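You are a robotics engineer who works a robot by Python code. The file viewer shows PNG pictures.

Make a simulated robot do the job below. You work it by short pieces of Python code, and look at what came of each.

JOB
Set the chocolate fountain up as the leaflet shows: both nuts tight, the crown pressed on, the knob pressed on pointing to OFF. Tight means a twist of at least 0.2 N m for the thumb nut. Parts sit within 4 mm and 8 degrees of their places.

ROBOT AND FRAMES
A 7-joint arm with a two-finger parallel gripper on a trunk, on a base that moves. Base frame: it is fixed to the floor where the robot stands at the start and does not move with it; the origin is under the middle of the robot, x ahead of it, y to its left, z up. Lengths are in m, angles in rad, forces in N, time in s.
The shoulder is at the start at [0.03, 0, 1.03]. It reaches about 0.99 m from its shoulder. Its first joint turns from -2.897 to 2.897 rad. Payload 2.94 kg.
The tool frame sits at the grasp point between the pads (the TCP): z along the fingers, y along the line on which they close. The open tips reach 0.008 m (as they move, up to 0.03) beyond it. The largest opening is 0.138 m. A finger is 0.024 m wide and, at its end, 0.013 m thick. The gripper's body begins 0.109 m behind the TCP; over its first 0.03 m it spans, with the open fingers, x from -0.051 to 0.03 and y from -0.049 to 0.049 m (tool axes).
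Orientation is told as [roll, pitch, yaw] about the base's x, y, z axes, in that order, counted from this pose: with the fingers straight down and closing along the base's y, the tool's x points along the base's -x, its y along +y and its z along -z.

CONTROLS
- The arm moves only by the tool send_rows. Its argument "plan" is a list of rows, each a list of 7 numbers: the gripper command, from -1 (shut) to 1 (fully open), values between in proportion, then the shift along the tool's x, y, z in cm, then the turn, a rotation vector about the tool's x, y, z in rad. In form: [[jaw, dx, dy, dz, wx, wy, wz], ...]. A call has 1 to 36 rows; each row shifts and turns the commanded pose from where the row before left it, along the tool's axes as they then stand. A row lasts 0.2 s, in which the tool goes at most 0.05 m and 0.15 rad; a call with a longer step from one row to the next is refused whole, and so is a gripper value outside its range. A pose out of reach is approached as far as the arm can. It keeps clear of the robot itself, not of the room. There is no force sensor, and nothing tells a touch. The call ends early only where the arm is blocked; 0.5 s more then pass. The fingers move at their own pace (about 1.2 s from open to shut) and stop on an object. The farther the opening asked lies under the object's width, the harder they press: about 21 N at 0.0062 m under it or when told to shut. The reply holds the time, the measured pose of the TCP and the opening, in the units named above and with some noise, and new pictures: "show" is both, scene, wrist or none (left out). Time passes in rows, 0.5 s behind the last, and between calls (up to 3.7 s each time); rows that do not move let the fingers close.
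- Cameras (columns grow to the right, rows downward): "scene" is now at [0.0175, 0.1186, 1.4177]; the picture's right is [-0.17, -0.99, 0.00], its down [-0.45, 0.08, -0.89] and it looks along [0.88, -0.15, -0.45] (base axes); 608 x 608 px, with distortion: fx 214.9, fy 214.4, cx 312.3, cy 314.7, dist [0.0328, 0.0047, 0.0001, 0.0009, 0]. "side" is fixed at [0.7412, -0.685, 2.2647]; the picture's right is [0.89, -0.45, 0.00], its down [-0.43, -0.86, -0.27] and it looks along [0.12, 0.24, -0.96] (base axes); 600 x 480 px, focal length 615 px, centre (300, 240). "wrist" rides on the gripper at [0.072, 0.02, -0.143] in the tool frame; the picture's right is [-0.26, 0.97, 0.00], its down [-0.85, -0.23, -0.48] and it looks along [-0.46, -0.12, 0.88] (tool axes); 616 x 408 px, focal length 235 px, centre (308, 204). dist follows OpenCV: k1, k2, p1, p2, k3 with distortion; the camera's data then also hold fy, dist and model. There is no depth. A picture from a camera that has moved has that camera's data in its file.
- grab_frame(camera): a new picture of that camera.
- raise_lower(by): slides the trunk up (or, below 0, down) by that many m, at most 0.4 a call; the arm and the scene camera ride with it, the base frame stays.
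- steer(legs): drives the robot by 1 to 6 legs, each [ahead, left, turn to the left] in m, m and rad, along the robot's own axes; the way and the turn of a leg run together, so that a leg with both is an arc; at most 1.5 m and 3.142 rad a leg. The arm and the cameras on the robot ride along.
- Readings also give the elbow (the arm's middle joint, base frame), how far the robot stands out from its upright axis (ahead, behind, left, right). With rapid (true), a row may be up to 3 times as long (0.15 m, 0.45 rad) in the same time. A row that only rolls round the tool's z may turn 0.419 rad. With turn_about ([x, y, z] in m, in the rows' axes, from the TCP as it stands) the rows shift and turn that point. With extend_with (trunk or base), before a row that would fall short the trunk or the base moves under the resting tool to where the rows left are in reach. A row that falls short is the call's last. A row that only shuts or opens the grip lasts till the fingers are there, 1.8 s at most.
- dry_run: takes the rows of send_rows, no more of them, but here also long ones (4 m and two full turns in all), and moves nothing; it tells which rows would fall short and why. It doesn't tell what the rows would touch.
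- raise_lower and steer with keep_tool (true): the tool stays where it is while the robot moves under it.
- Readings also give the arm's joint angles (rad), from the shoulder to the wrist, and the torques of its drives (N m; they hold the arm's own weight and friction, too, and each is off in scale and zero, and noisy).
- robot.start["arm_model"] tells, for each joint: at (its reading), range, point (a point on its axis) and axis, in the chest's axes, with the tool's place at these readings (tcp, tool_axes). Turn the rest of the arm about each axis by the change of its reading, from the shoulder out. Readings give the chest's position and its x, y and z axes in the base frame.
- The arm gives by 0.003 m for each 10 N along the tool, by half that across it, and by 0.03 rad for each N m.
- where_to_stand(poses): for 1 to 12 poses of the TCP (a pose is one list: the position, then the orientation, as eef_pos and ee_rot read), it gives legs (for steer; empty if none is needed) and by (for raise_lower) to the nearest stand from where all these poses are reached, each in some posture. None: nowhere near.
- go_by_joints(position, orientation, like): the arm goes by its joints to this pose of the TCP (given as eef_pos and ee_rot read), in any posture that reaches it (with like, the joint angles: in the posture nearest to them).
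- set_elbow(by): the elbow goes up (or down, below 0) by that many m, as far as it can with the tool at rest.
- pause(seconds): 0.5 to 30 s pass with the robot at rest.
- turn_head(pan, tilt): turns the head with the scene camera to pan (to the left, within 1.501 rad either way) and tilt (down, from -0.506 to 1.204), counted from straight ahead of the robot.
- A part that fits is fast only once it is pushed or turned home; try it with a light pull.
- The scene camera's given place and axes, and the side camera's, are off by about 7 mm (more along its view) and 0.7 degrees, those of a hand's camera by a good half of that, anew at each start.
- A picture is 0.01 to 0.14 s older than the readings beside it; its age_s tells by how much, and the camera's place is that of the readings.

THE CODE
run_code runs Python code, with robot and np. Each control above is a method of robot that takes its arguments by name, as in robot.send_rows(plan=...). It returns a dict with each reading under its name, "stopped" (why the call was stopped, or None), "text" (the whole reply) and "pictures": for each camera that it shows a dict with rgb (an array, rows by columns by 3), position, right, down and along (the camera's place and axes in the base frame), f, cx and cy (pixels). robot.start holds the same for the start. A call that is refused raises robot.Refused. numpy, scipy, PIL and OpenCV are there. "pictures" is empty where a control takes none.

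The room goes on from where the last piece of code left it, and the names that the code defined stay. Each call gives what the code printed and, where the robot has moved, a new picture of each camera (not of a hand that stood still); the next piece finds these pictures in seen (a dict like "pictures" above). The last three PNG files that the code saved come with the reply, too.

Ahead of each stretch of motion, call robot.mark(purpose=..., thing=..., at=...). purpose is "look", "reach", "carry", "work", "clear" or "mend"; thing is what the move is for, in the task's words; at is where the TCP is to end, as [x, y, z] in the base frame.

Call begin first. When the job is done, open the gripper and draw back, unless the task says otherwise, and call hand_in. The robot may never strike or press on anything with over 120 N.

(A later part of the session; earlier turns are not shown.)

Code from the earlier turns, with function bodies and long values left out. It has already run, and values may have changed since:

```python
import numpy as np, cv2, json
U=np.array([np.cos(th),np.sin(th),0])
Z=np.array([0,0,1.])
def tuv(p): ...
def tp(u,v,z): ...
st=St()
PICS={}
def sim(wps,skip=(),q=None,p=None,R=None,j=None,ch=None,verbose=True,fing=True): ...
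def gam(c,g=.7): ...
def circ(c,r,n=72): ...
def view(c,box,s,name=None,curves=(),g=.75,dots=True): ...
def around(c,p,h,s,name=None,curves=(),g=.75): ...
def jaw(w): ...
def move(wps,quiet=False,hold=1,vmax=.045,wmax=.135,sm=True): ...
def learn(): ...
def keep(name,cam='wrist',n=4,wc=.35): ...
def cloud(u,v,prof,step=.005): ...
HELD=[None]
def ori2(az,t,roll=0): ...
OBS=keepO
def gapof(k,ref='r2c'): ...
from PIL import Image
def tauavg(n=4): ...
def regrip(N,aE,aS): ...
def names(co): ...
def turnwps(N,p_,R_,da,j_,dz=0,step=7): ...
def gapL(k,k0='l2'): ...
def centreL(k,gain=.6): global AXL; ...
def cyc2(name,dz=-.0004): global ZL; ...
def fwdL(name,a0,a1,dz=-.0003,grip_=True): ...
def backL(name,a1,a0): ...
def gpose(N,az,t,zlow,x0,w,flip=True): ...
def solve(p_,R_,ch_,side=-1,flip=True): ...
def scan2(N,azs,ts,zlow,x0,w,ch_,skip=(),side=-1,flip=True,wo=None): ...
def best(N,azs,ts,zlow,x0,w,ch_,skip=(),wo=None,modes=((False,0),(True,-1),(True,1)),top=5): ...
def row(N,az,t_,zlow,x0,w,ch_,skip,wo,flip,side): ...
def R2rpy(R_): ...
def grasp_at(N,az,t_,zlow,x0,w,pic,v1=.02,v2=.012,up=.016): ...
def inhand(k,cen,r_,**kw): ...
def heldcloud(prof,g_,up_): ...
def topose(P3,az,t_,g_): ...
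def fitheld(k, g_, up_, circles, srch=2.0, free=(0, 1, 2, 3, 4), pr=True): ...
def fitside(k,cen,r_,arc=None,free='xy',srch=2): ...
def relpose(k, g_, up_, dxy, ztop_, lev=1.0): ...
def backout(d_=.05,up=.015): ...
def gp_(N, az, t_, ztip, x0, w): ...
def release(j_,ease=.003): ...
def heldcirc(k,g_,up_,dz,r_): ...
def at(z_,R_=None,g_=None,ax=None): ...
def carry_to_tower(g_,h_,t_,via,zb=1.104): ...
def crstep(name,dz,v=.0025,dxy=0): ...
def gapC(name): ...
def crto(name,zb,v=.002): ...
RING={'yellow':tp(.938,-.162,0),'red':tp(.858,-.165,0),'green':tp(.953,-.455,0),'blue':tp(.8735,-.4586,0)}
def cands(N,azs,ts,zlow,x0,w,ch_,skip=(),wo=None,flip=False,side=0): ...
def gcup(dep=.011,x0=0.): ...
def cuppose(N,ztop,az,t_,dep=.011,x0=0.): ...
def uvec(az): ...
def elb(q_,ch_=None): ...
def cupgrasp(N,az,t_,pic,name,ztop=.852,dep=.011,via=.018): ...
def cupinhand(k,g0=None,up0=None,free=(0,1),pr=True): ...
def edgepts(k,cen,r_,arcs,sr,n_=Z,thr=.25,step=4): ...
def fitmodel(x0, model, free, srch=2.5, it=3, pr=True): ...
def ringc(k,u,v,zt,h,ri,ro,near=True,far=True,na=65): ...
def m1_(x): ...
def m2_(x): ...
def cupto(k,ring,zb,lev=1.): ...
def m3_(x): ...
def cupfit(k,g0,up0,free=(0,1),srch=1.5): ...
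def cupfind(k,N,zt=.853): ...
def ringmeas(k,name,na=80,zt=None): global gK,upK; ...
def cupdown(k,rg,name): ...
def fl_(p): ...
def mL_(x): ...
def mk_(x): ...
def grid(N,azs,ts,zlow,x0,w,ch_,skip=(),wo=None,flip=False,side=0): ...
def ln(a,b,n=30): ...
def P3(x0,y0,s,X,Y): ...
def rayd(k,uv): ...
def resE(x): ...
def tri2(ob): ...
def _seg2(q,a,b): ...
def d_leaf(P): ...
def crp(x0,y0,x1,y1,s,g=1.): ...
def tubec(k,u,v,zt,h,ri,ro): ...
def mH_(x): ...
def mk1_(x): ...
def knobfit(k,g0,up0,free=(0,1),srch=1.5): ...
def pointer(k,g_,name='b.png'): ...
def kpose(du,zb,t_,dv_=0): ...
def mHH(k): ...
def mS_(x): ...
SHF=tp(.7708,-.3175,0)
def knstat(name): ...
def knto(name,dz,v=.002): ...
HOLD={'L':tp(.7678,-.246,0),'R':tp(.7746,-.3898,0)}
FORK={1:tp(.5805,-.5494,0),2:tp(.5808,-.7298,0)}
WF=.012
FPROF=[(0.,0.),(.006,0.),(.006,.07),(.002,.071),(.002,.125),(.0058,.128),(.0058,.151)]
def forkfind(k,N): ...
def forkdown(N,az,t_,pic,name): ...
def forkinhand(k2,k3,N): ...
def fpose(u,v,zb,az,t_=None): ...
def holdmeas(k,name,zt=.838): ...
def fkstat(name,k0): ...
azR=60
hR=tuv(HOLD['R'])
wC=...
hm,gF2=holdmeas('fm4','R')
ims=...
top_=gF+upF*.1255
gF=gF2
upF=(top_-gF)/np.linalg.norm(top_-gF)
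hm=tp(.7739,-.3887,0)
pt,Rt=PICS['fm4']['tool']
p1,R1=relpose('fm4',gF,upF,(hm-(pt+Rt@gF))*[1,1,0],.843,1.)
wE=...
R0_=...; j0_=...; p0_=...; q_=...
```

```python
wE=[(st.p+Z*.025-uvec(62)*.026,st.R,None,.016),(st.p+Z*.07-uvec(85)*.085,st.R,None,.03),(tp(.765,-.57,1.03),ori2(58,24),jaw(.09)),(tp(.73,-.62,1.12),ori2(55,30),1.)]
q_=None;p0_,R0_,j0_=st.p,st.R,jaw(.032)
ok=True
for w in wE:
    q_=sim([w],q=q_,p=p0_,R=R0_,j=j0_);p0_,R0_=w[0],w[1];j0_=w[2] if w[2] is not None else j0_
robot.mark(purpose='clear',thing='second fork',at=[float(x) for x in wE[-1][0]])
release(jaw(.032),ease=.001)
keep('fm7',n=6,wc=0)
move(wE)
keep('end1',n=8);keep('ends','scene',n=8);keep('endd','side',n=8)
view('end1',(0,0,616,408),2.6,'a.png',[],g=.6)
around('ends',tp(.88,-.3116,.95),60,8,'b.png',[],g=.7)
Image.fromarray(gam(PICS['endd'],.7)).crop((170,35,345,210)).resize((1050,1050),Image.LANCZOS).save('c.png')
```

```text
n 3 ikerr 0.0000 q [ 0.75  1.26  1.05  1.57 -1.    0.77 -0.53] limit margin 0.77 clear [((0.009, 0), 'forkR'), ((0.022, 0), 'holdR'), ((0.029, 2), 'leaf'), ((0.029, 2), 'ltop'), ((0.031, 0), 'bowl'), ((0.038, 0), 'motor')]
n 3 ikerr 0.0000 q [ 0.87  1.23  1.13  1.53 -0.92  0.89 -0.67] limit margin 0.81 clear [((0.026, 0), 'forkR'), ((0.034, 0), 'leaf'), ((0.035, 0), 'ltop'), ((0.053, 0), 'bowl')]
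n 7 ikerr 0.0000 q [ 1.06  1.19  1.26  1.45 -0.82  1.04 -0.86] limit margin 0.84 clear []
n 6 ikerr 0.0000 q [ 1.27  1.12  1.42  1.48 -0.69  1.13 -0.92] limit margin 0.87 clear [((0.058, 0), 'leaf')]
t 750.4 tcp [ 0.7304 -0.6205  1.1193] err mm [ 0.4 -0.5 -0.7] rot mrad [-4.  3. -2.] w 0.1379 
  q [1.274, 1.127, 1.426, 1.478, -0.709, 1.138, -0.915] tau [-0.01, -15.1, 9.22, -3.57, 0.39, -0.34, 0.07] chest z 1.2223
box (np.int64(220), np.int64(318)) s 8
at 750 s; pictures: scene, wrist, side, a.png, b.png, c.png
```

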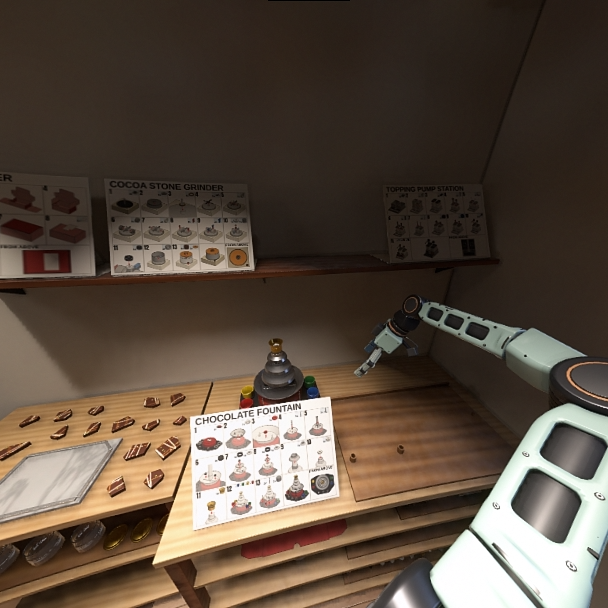

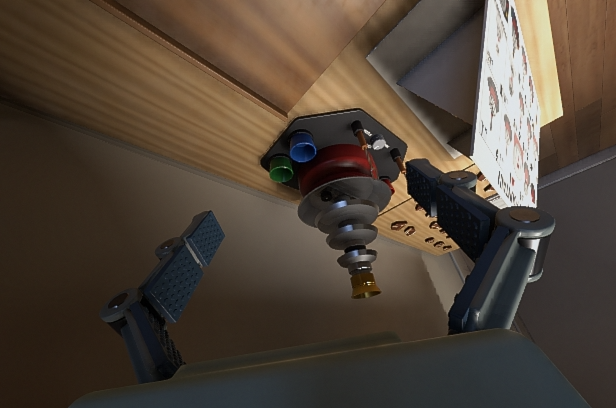

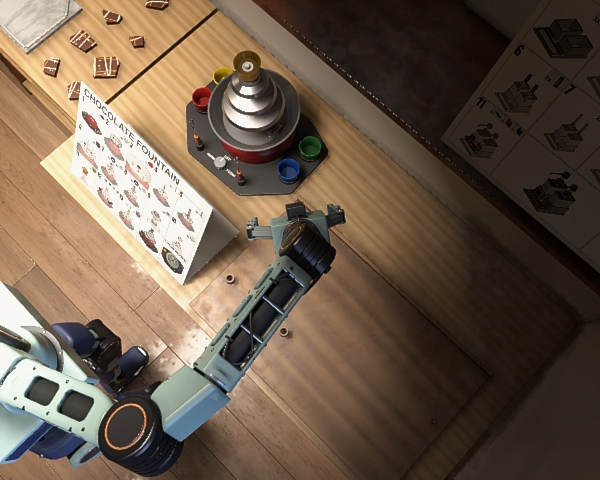

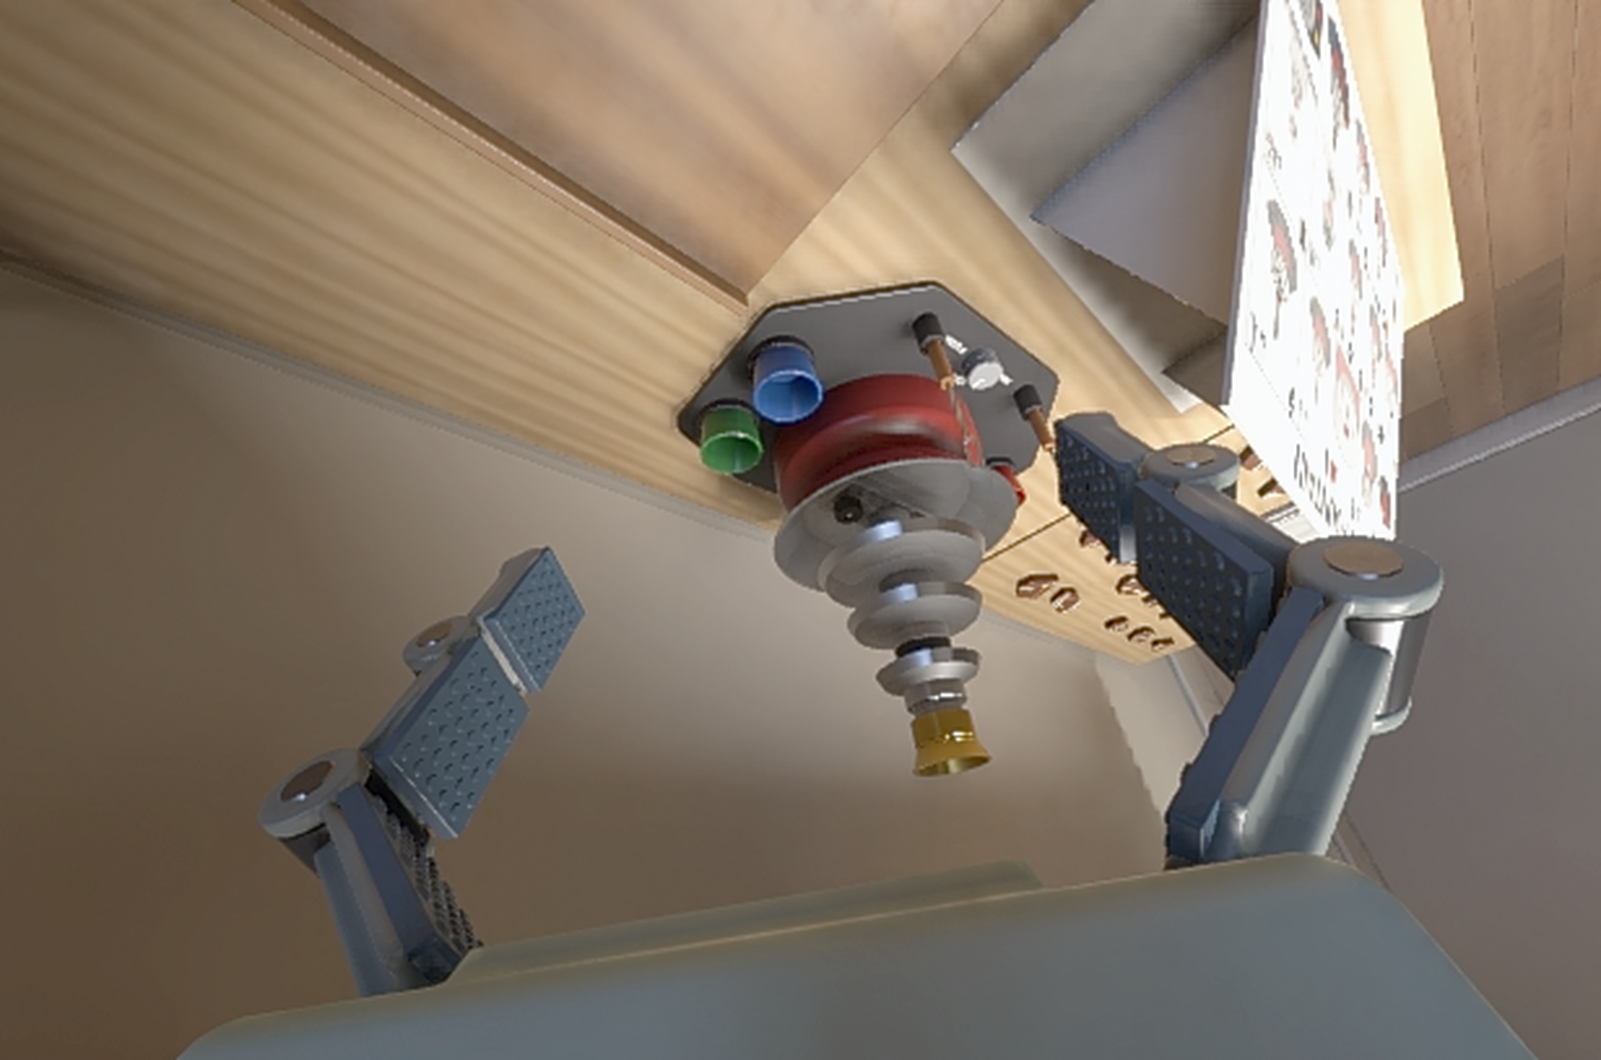

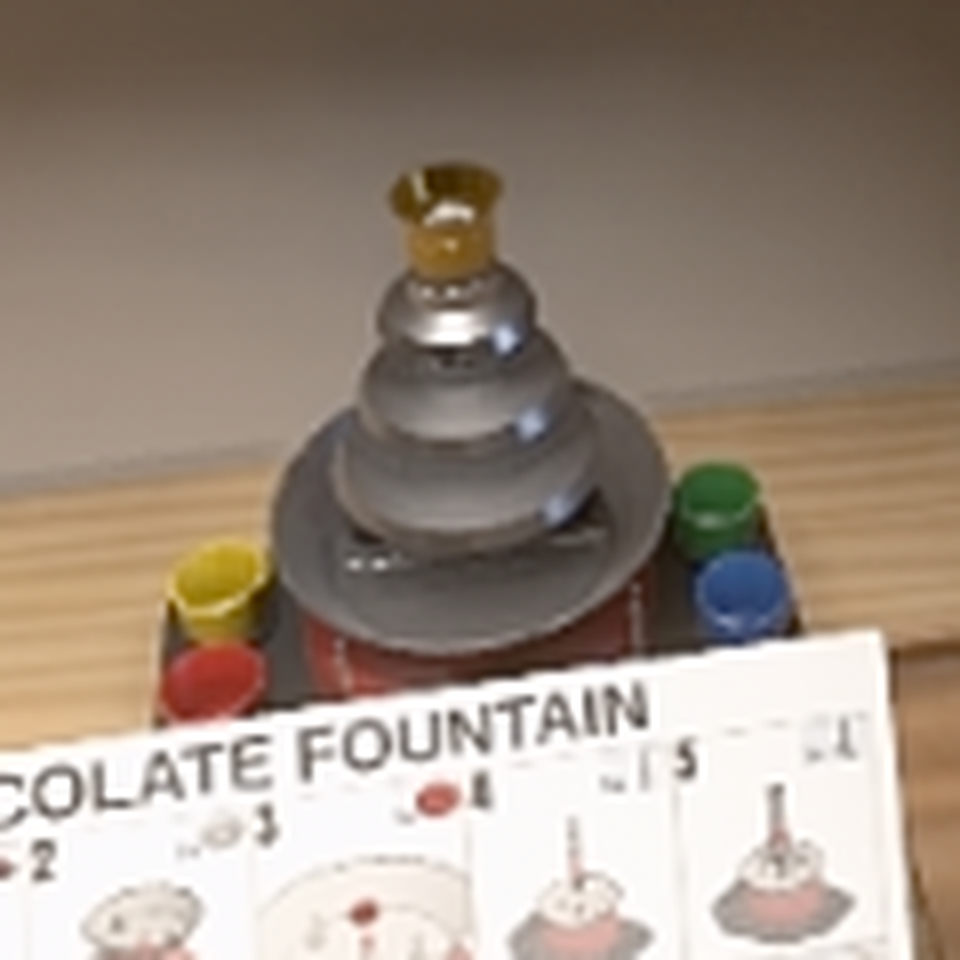

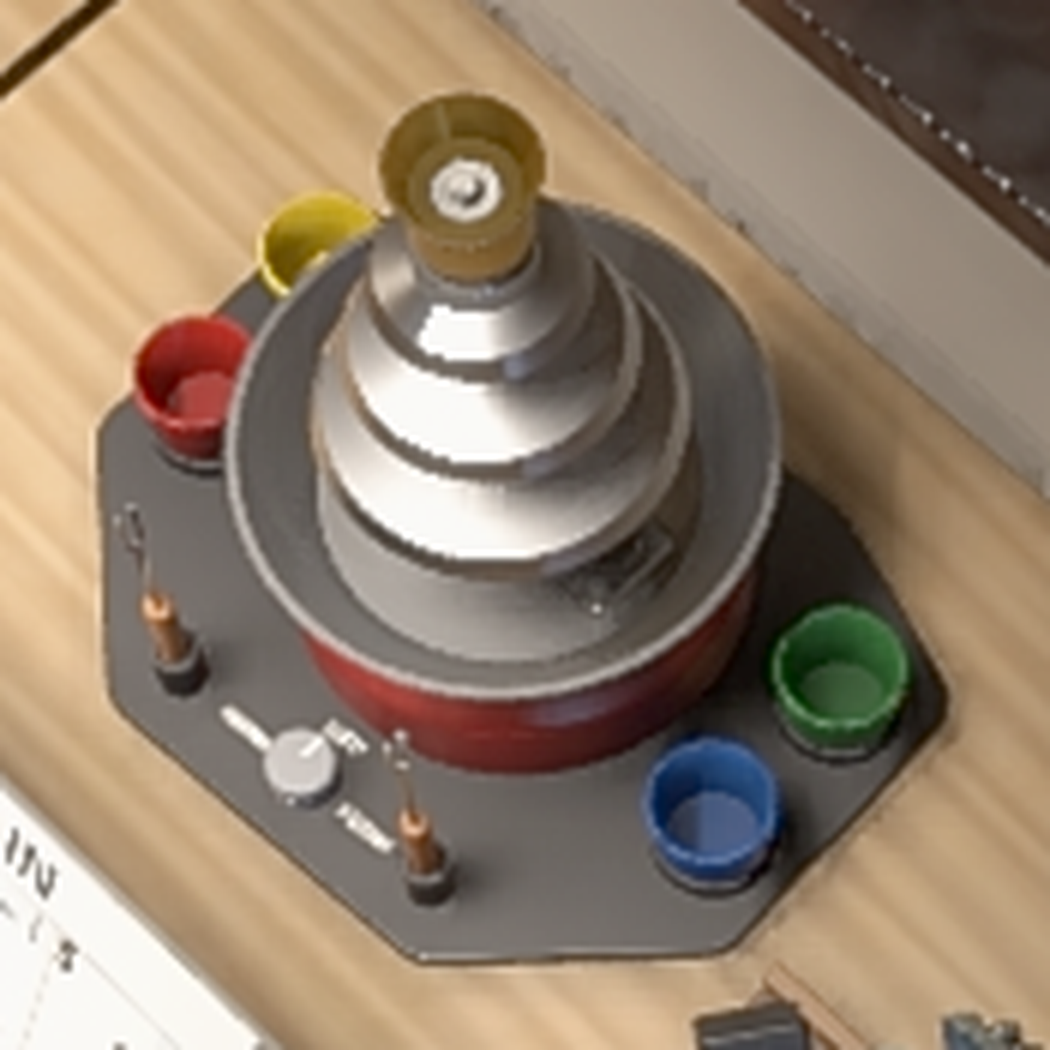

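```python
cur=[circ(tp(.9066,-.3116,1.122),.029,36),circ(RING['blue']+Z*.8535,.0268,30),circ(RING['green']+Z*.8535,.0268,30),np.array([HOLD['R']+Z*z_ for z_ in(.8805,.9365,.961)]),circ(SHF+Z*.8315,.0137,16),circ(tp(.9066,-.3116,.919),.1135,90)]
a_=view('end1',(255,100,415,310),5.5,None,cur,g=.6)
Image.fromarray(a_[::-1,::-1]).save('a.png')
ims=[view('fm7',(270,120,460,345),4.5,None,[np.array([HOLD[k]+Z*z_ for z_ in(.838,.8805,.9365,.961)]) for k in'RL'],g=.6)]
Image.fromarray(ims[0]).save('b.png')
d0=np.asarray(PICS['D0']['rgb']).astype(np.uint8);d1_=np.asarray(PICS['endd']['rgb']).astype(np.uint8)
Image.fromarray(np.hstack([d0,d1_])).resize((1800,720),Image.LANCZOS).save('c.png')
for k in('red','yellow','blue','green'):
    pic={'red':'fk6','yellow':'fk6','blue':'fm6','green':'fm6'}[k]
    x_=fitmodel([*tuv(RING[k])[:2],.8535],lambda x:[(pic,tp(*x),.0268,[(100,260)]),(pic,tp(*x),.025,[(-75,75)])],[0,1],srch=3.,pr=False);print(k,'rim off ring centre mm',np.round((x_[:2]-tuv(RING[k])[:2])*1e3,1))
```

```text
red rim off ring centre mm [0.7 1.1]
yellow rim off ring centre mm [-1.   0.9]
blue rim off ring centre mm [0.  0.4]
green rim off ring centre mm [-0.  -0.4]
at 750 s; pictures: a.png, b.png, c.png
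```

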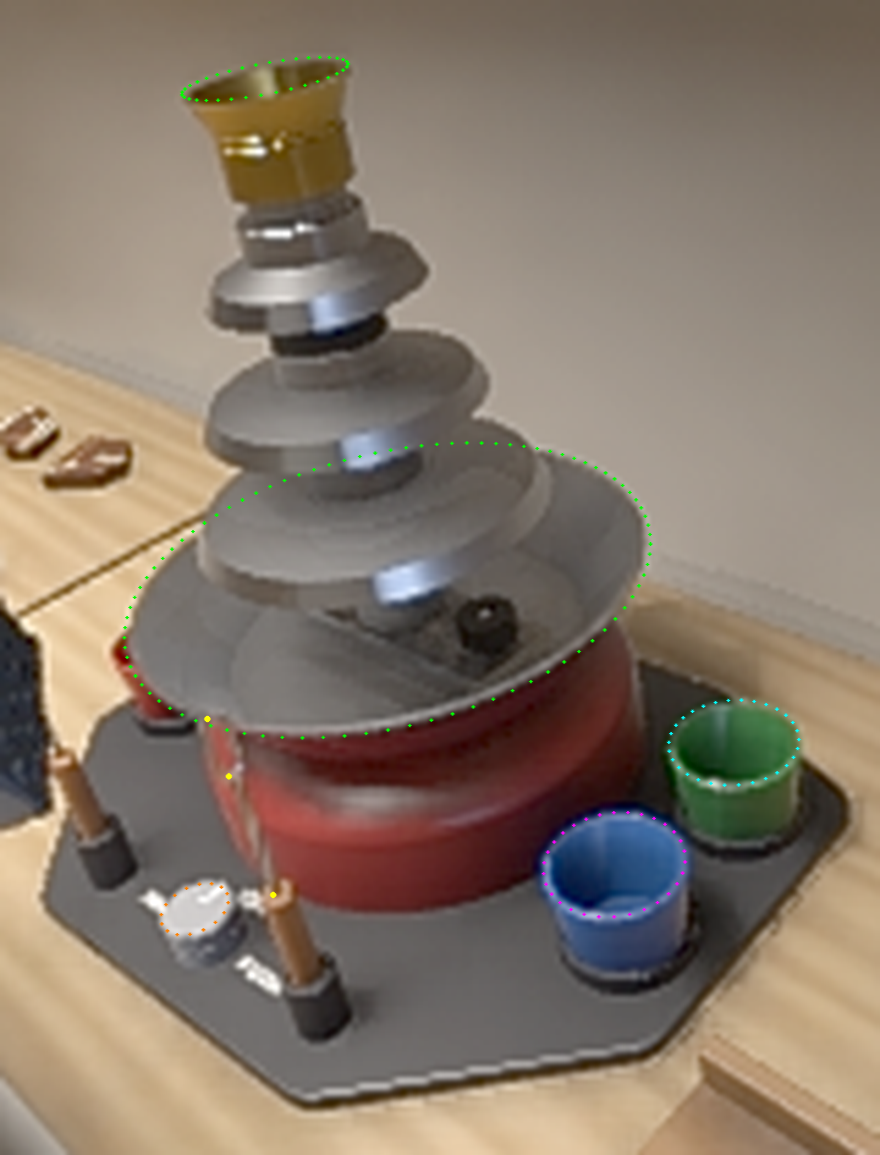

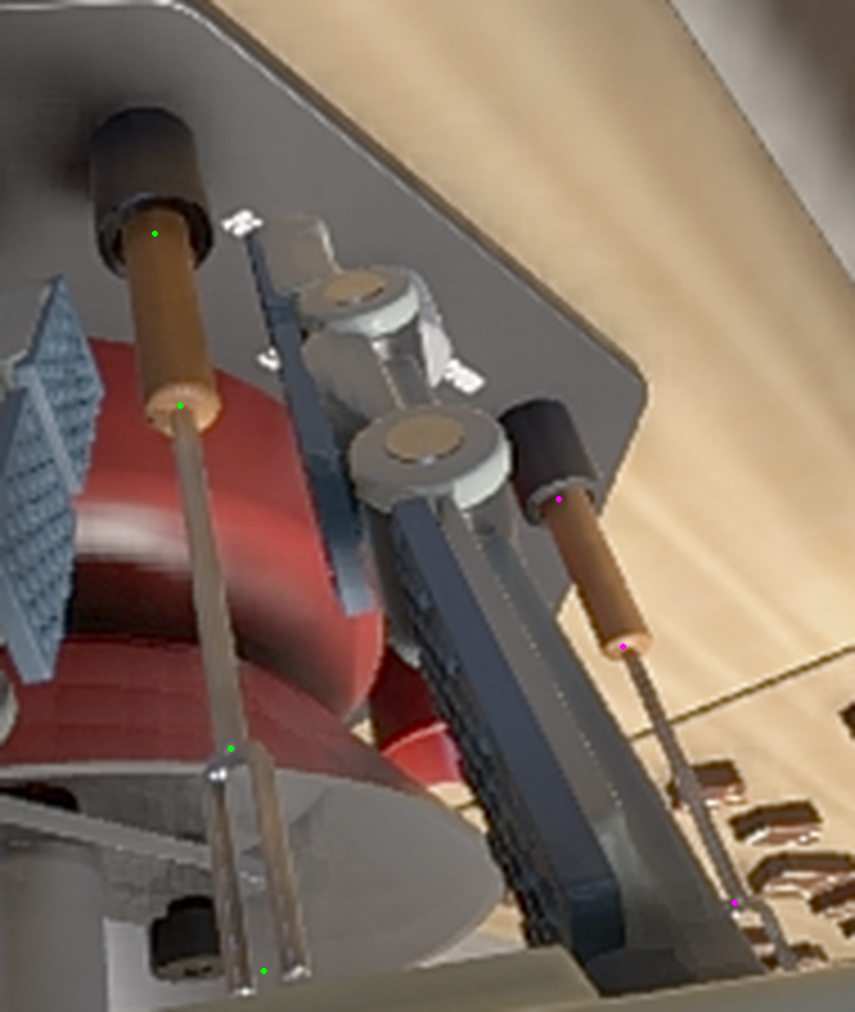

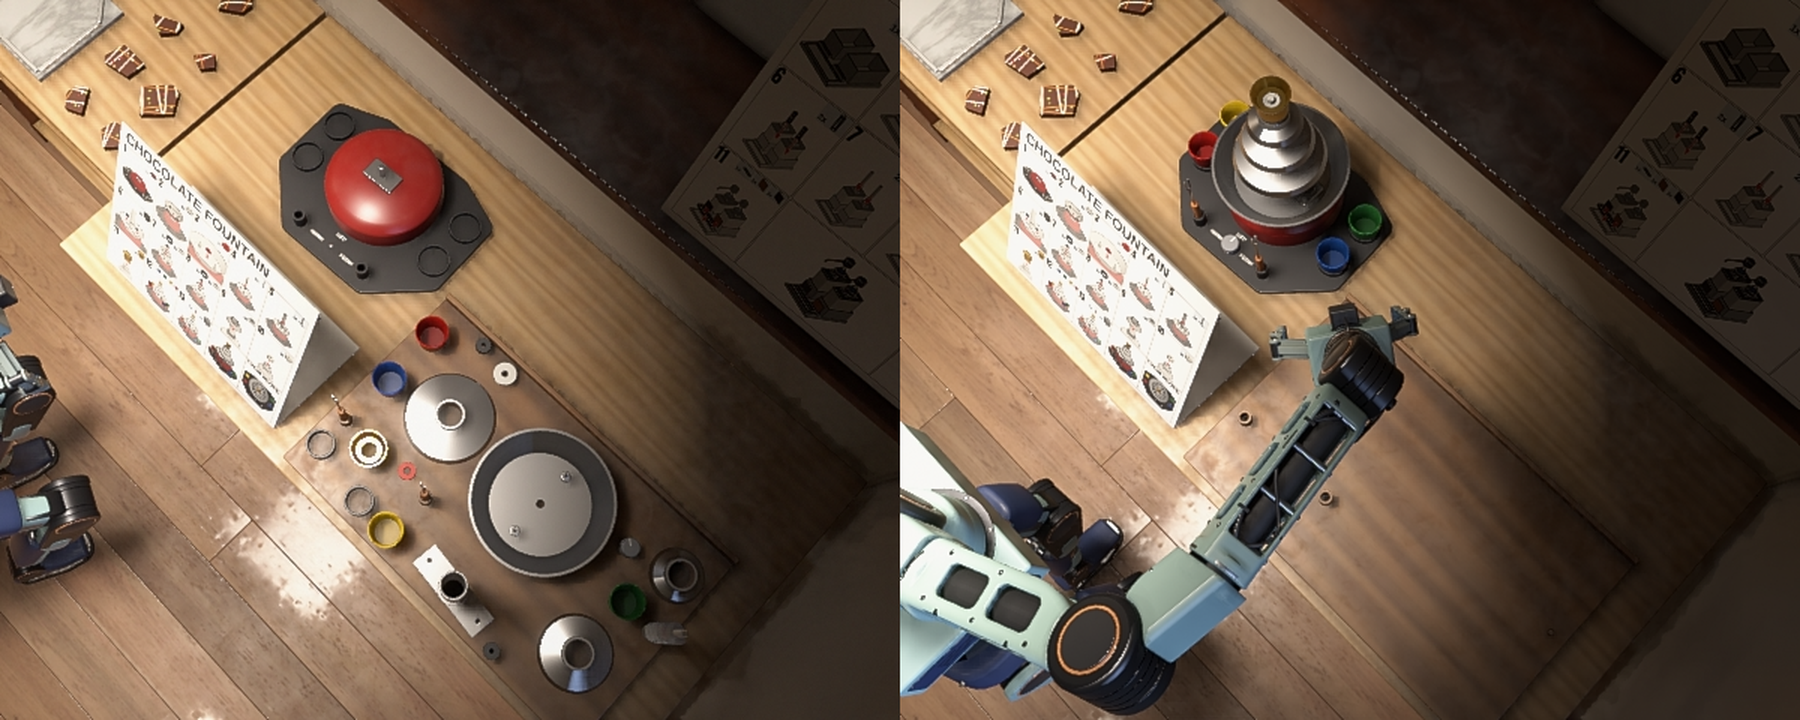

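Request:
hand_in()

```text
Handed in.
```

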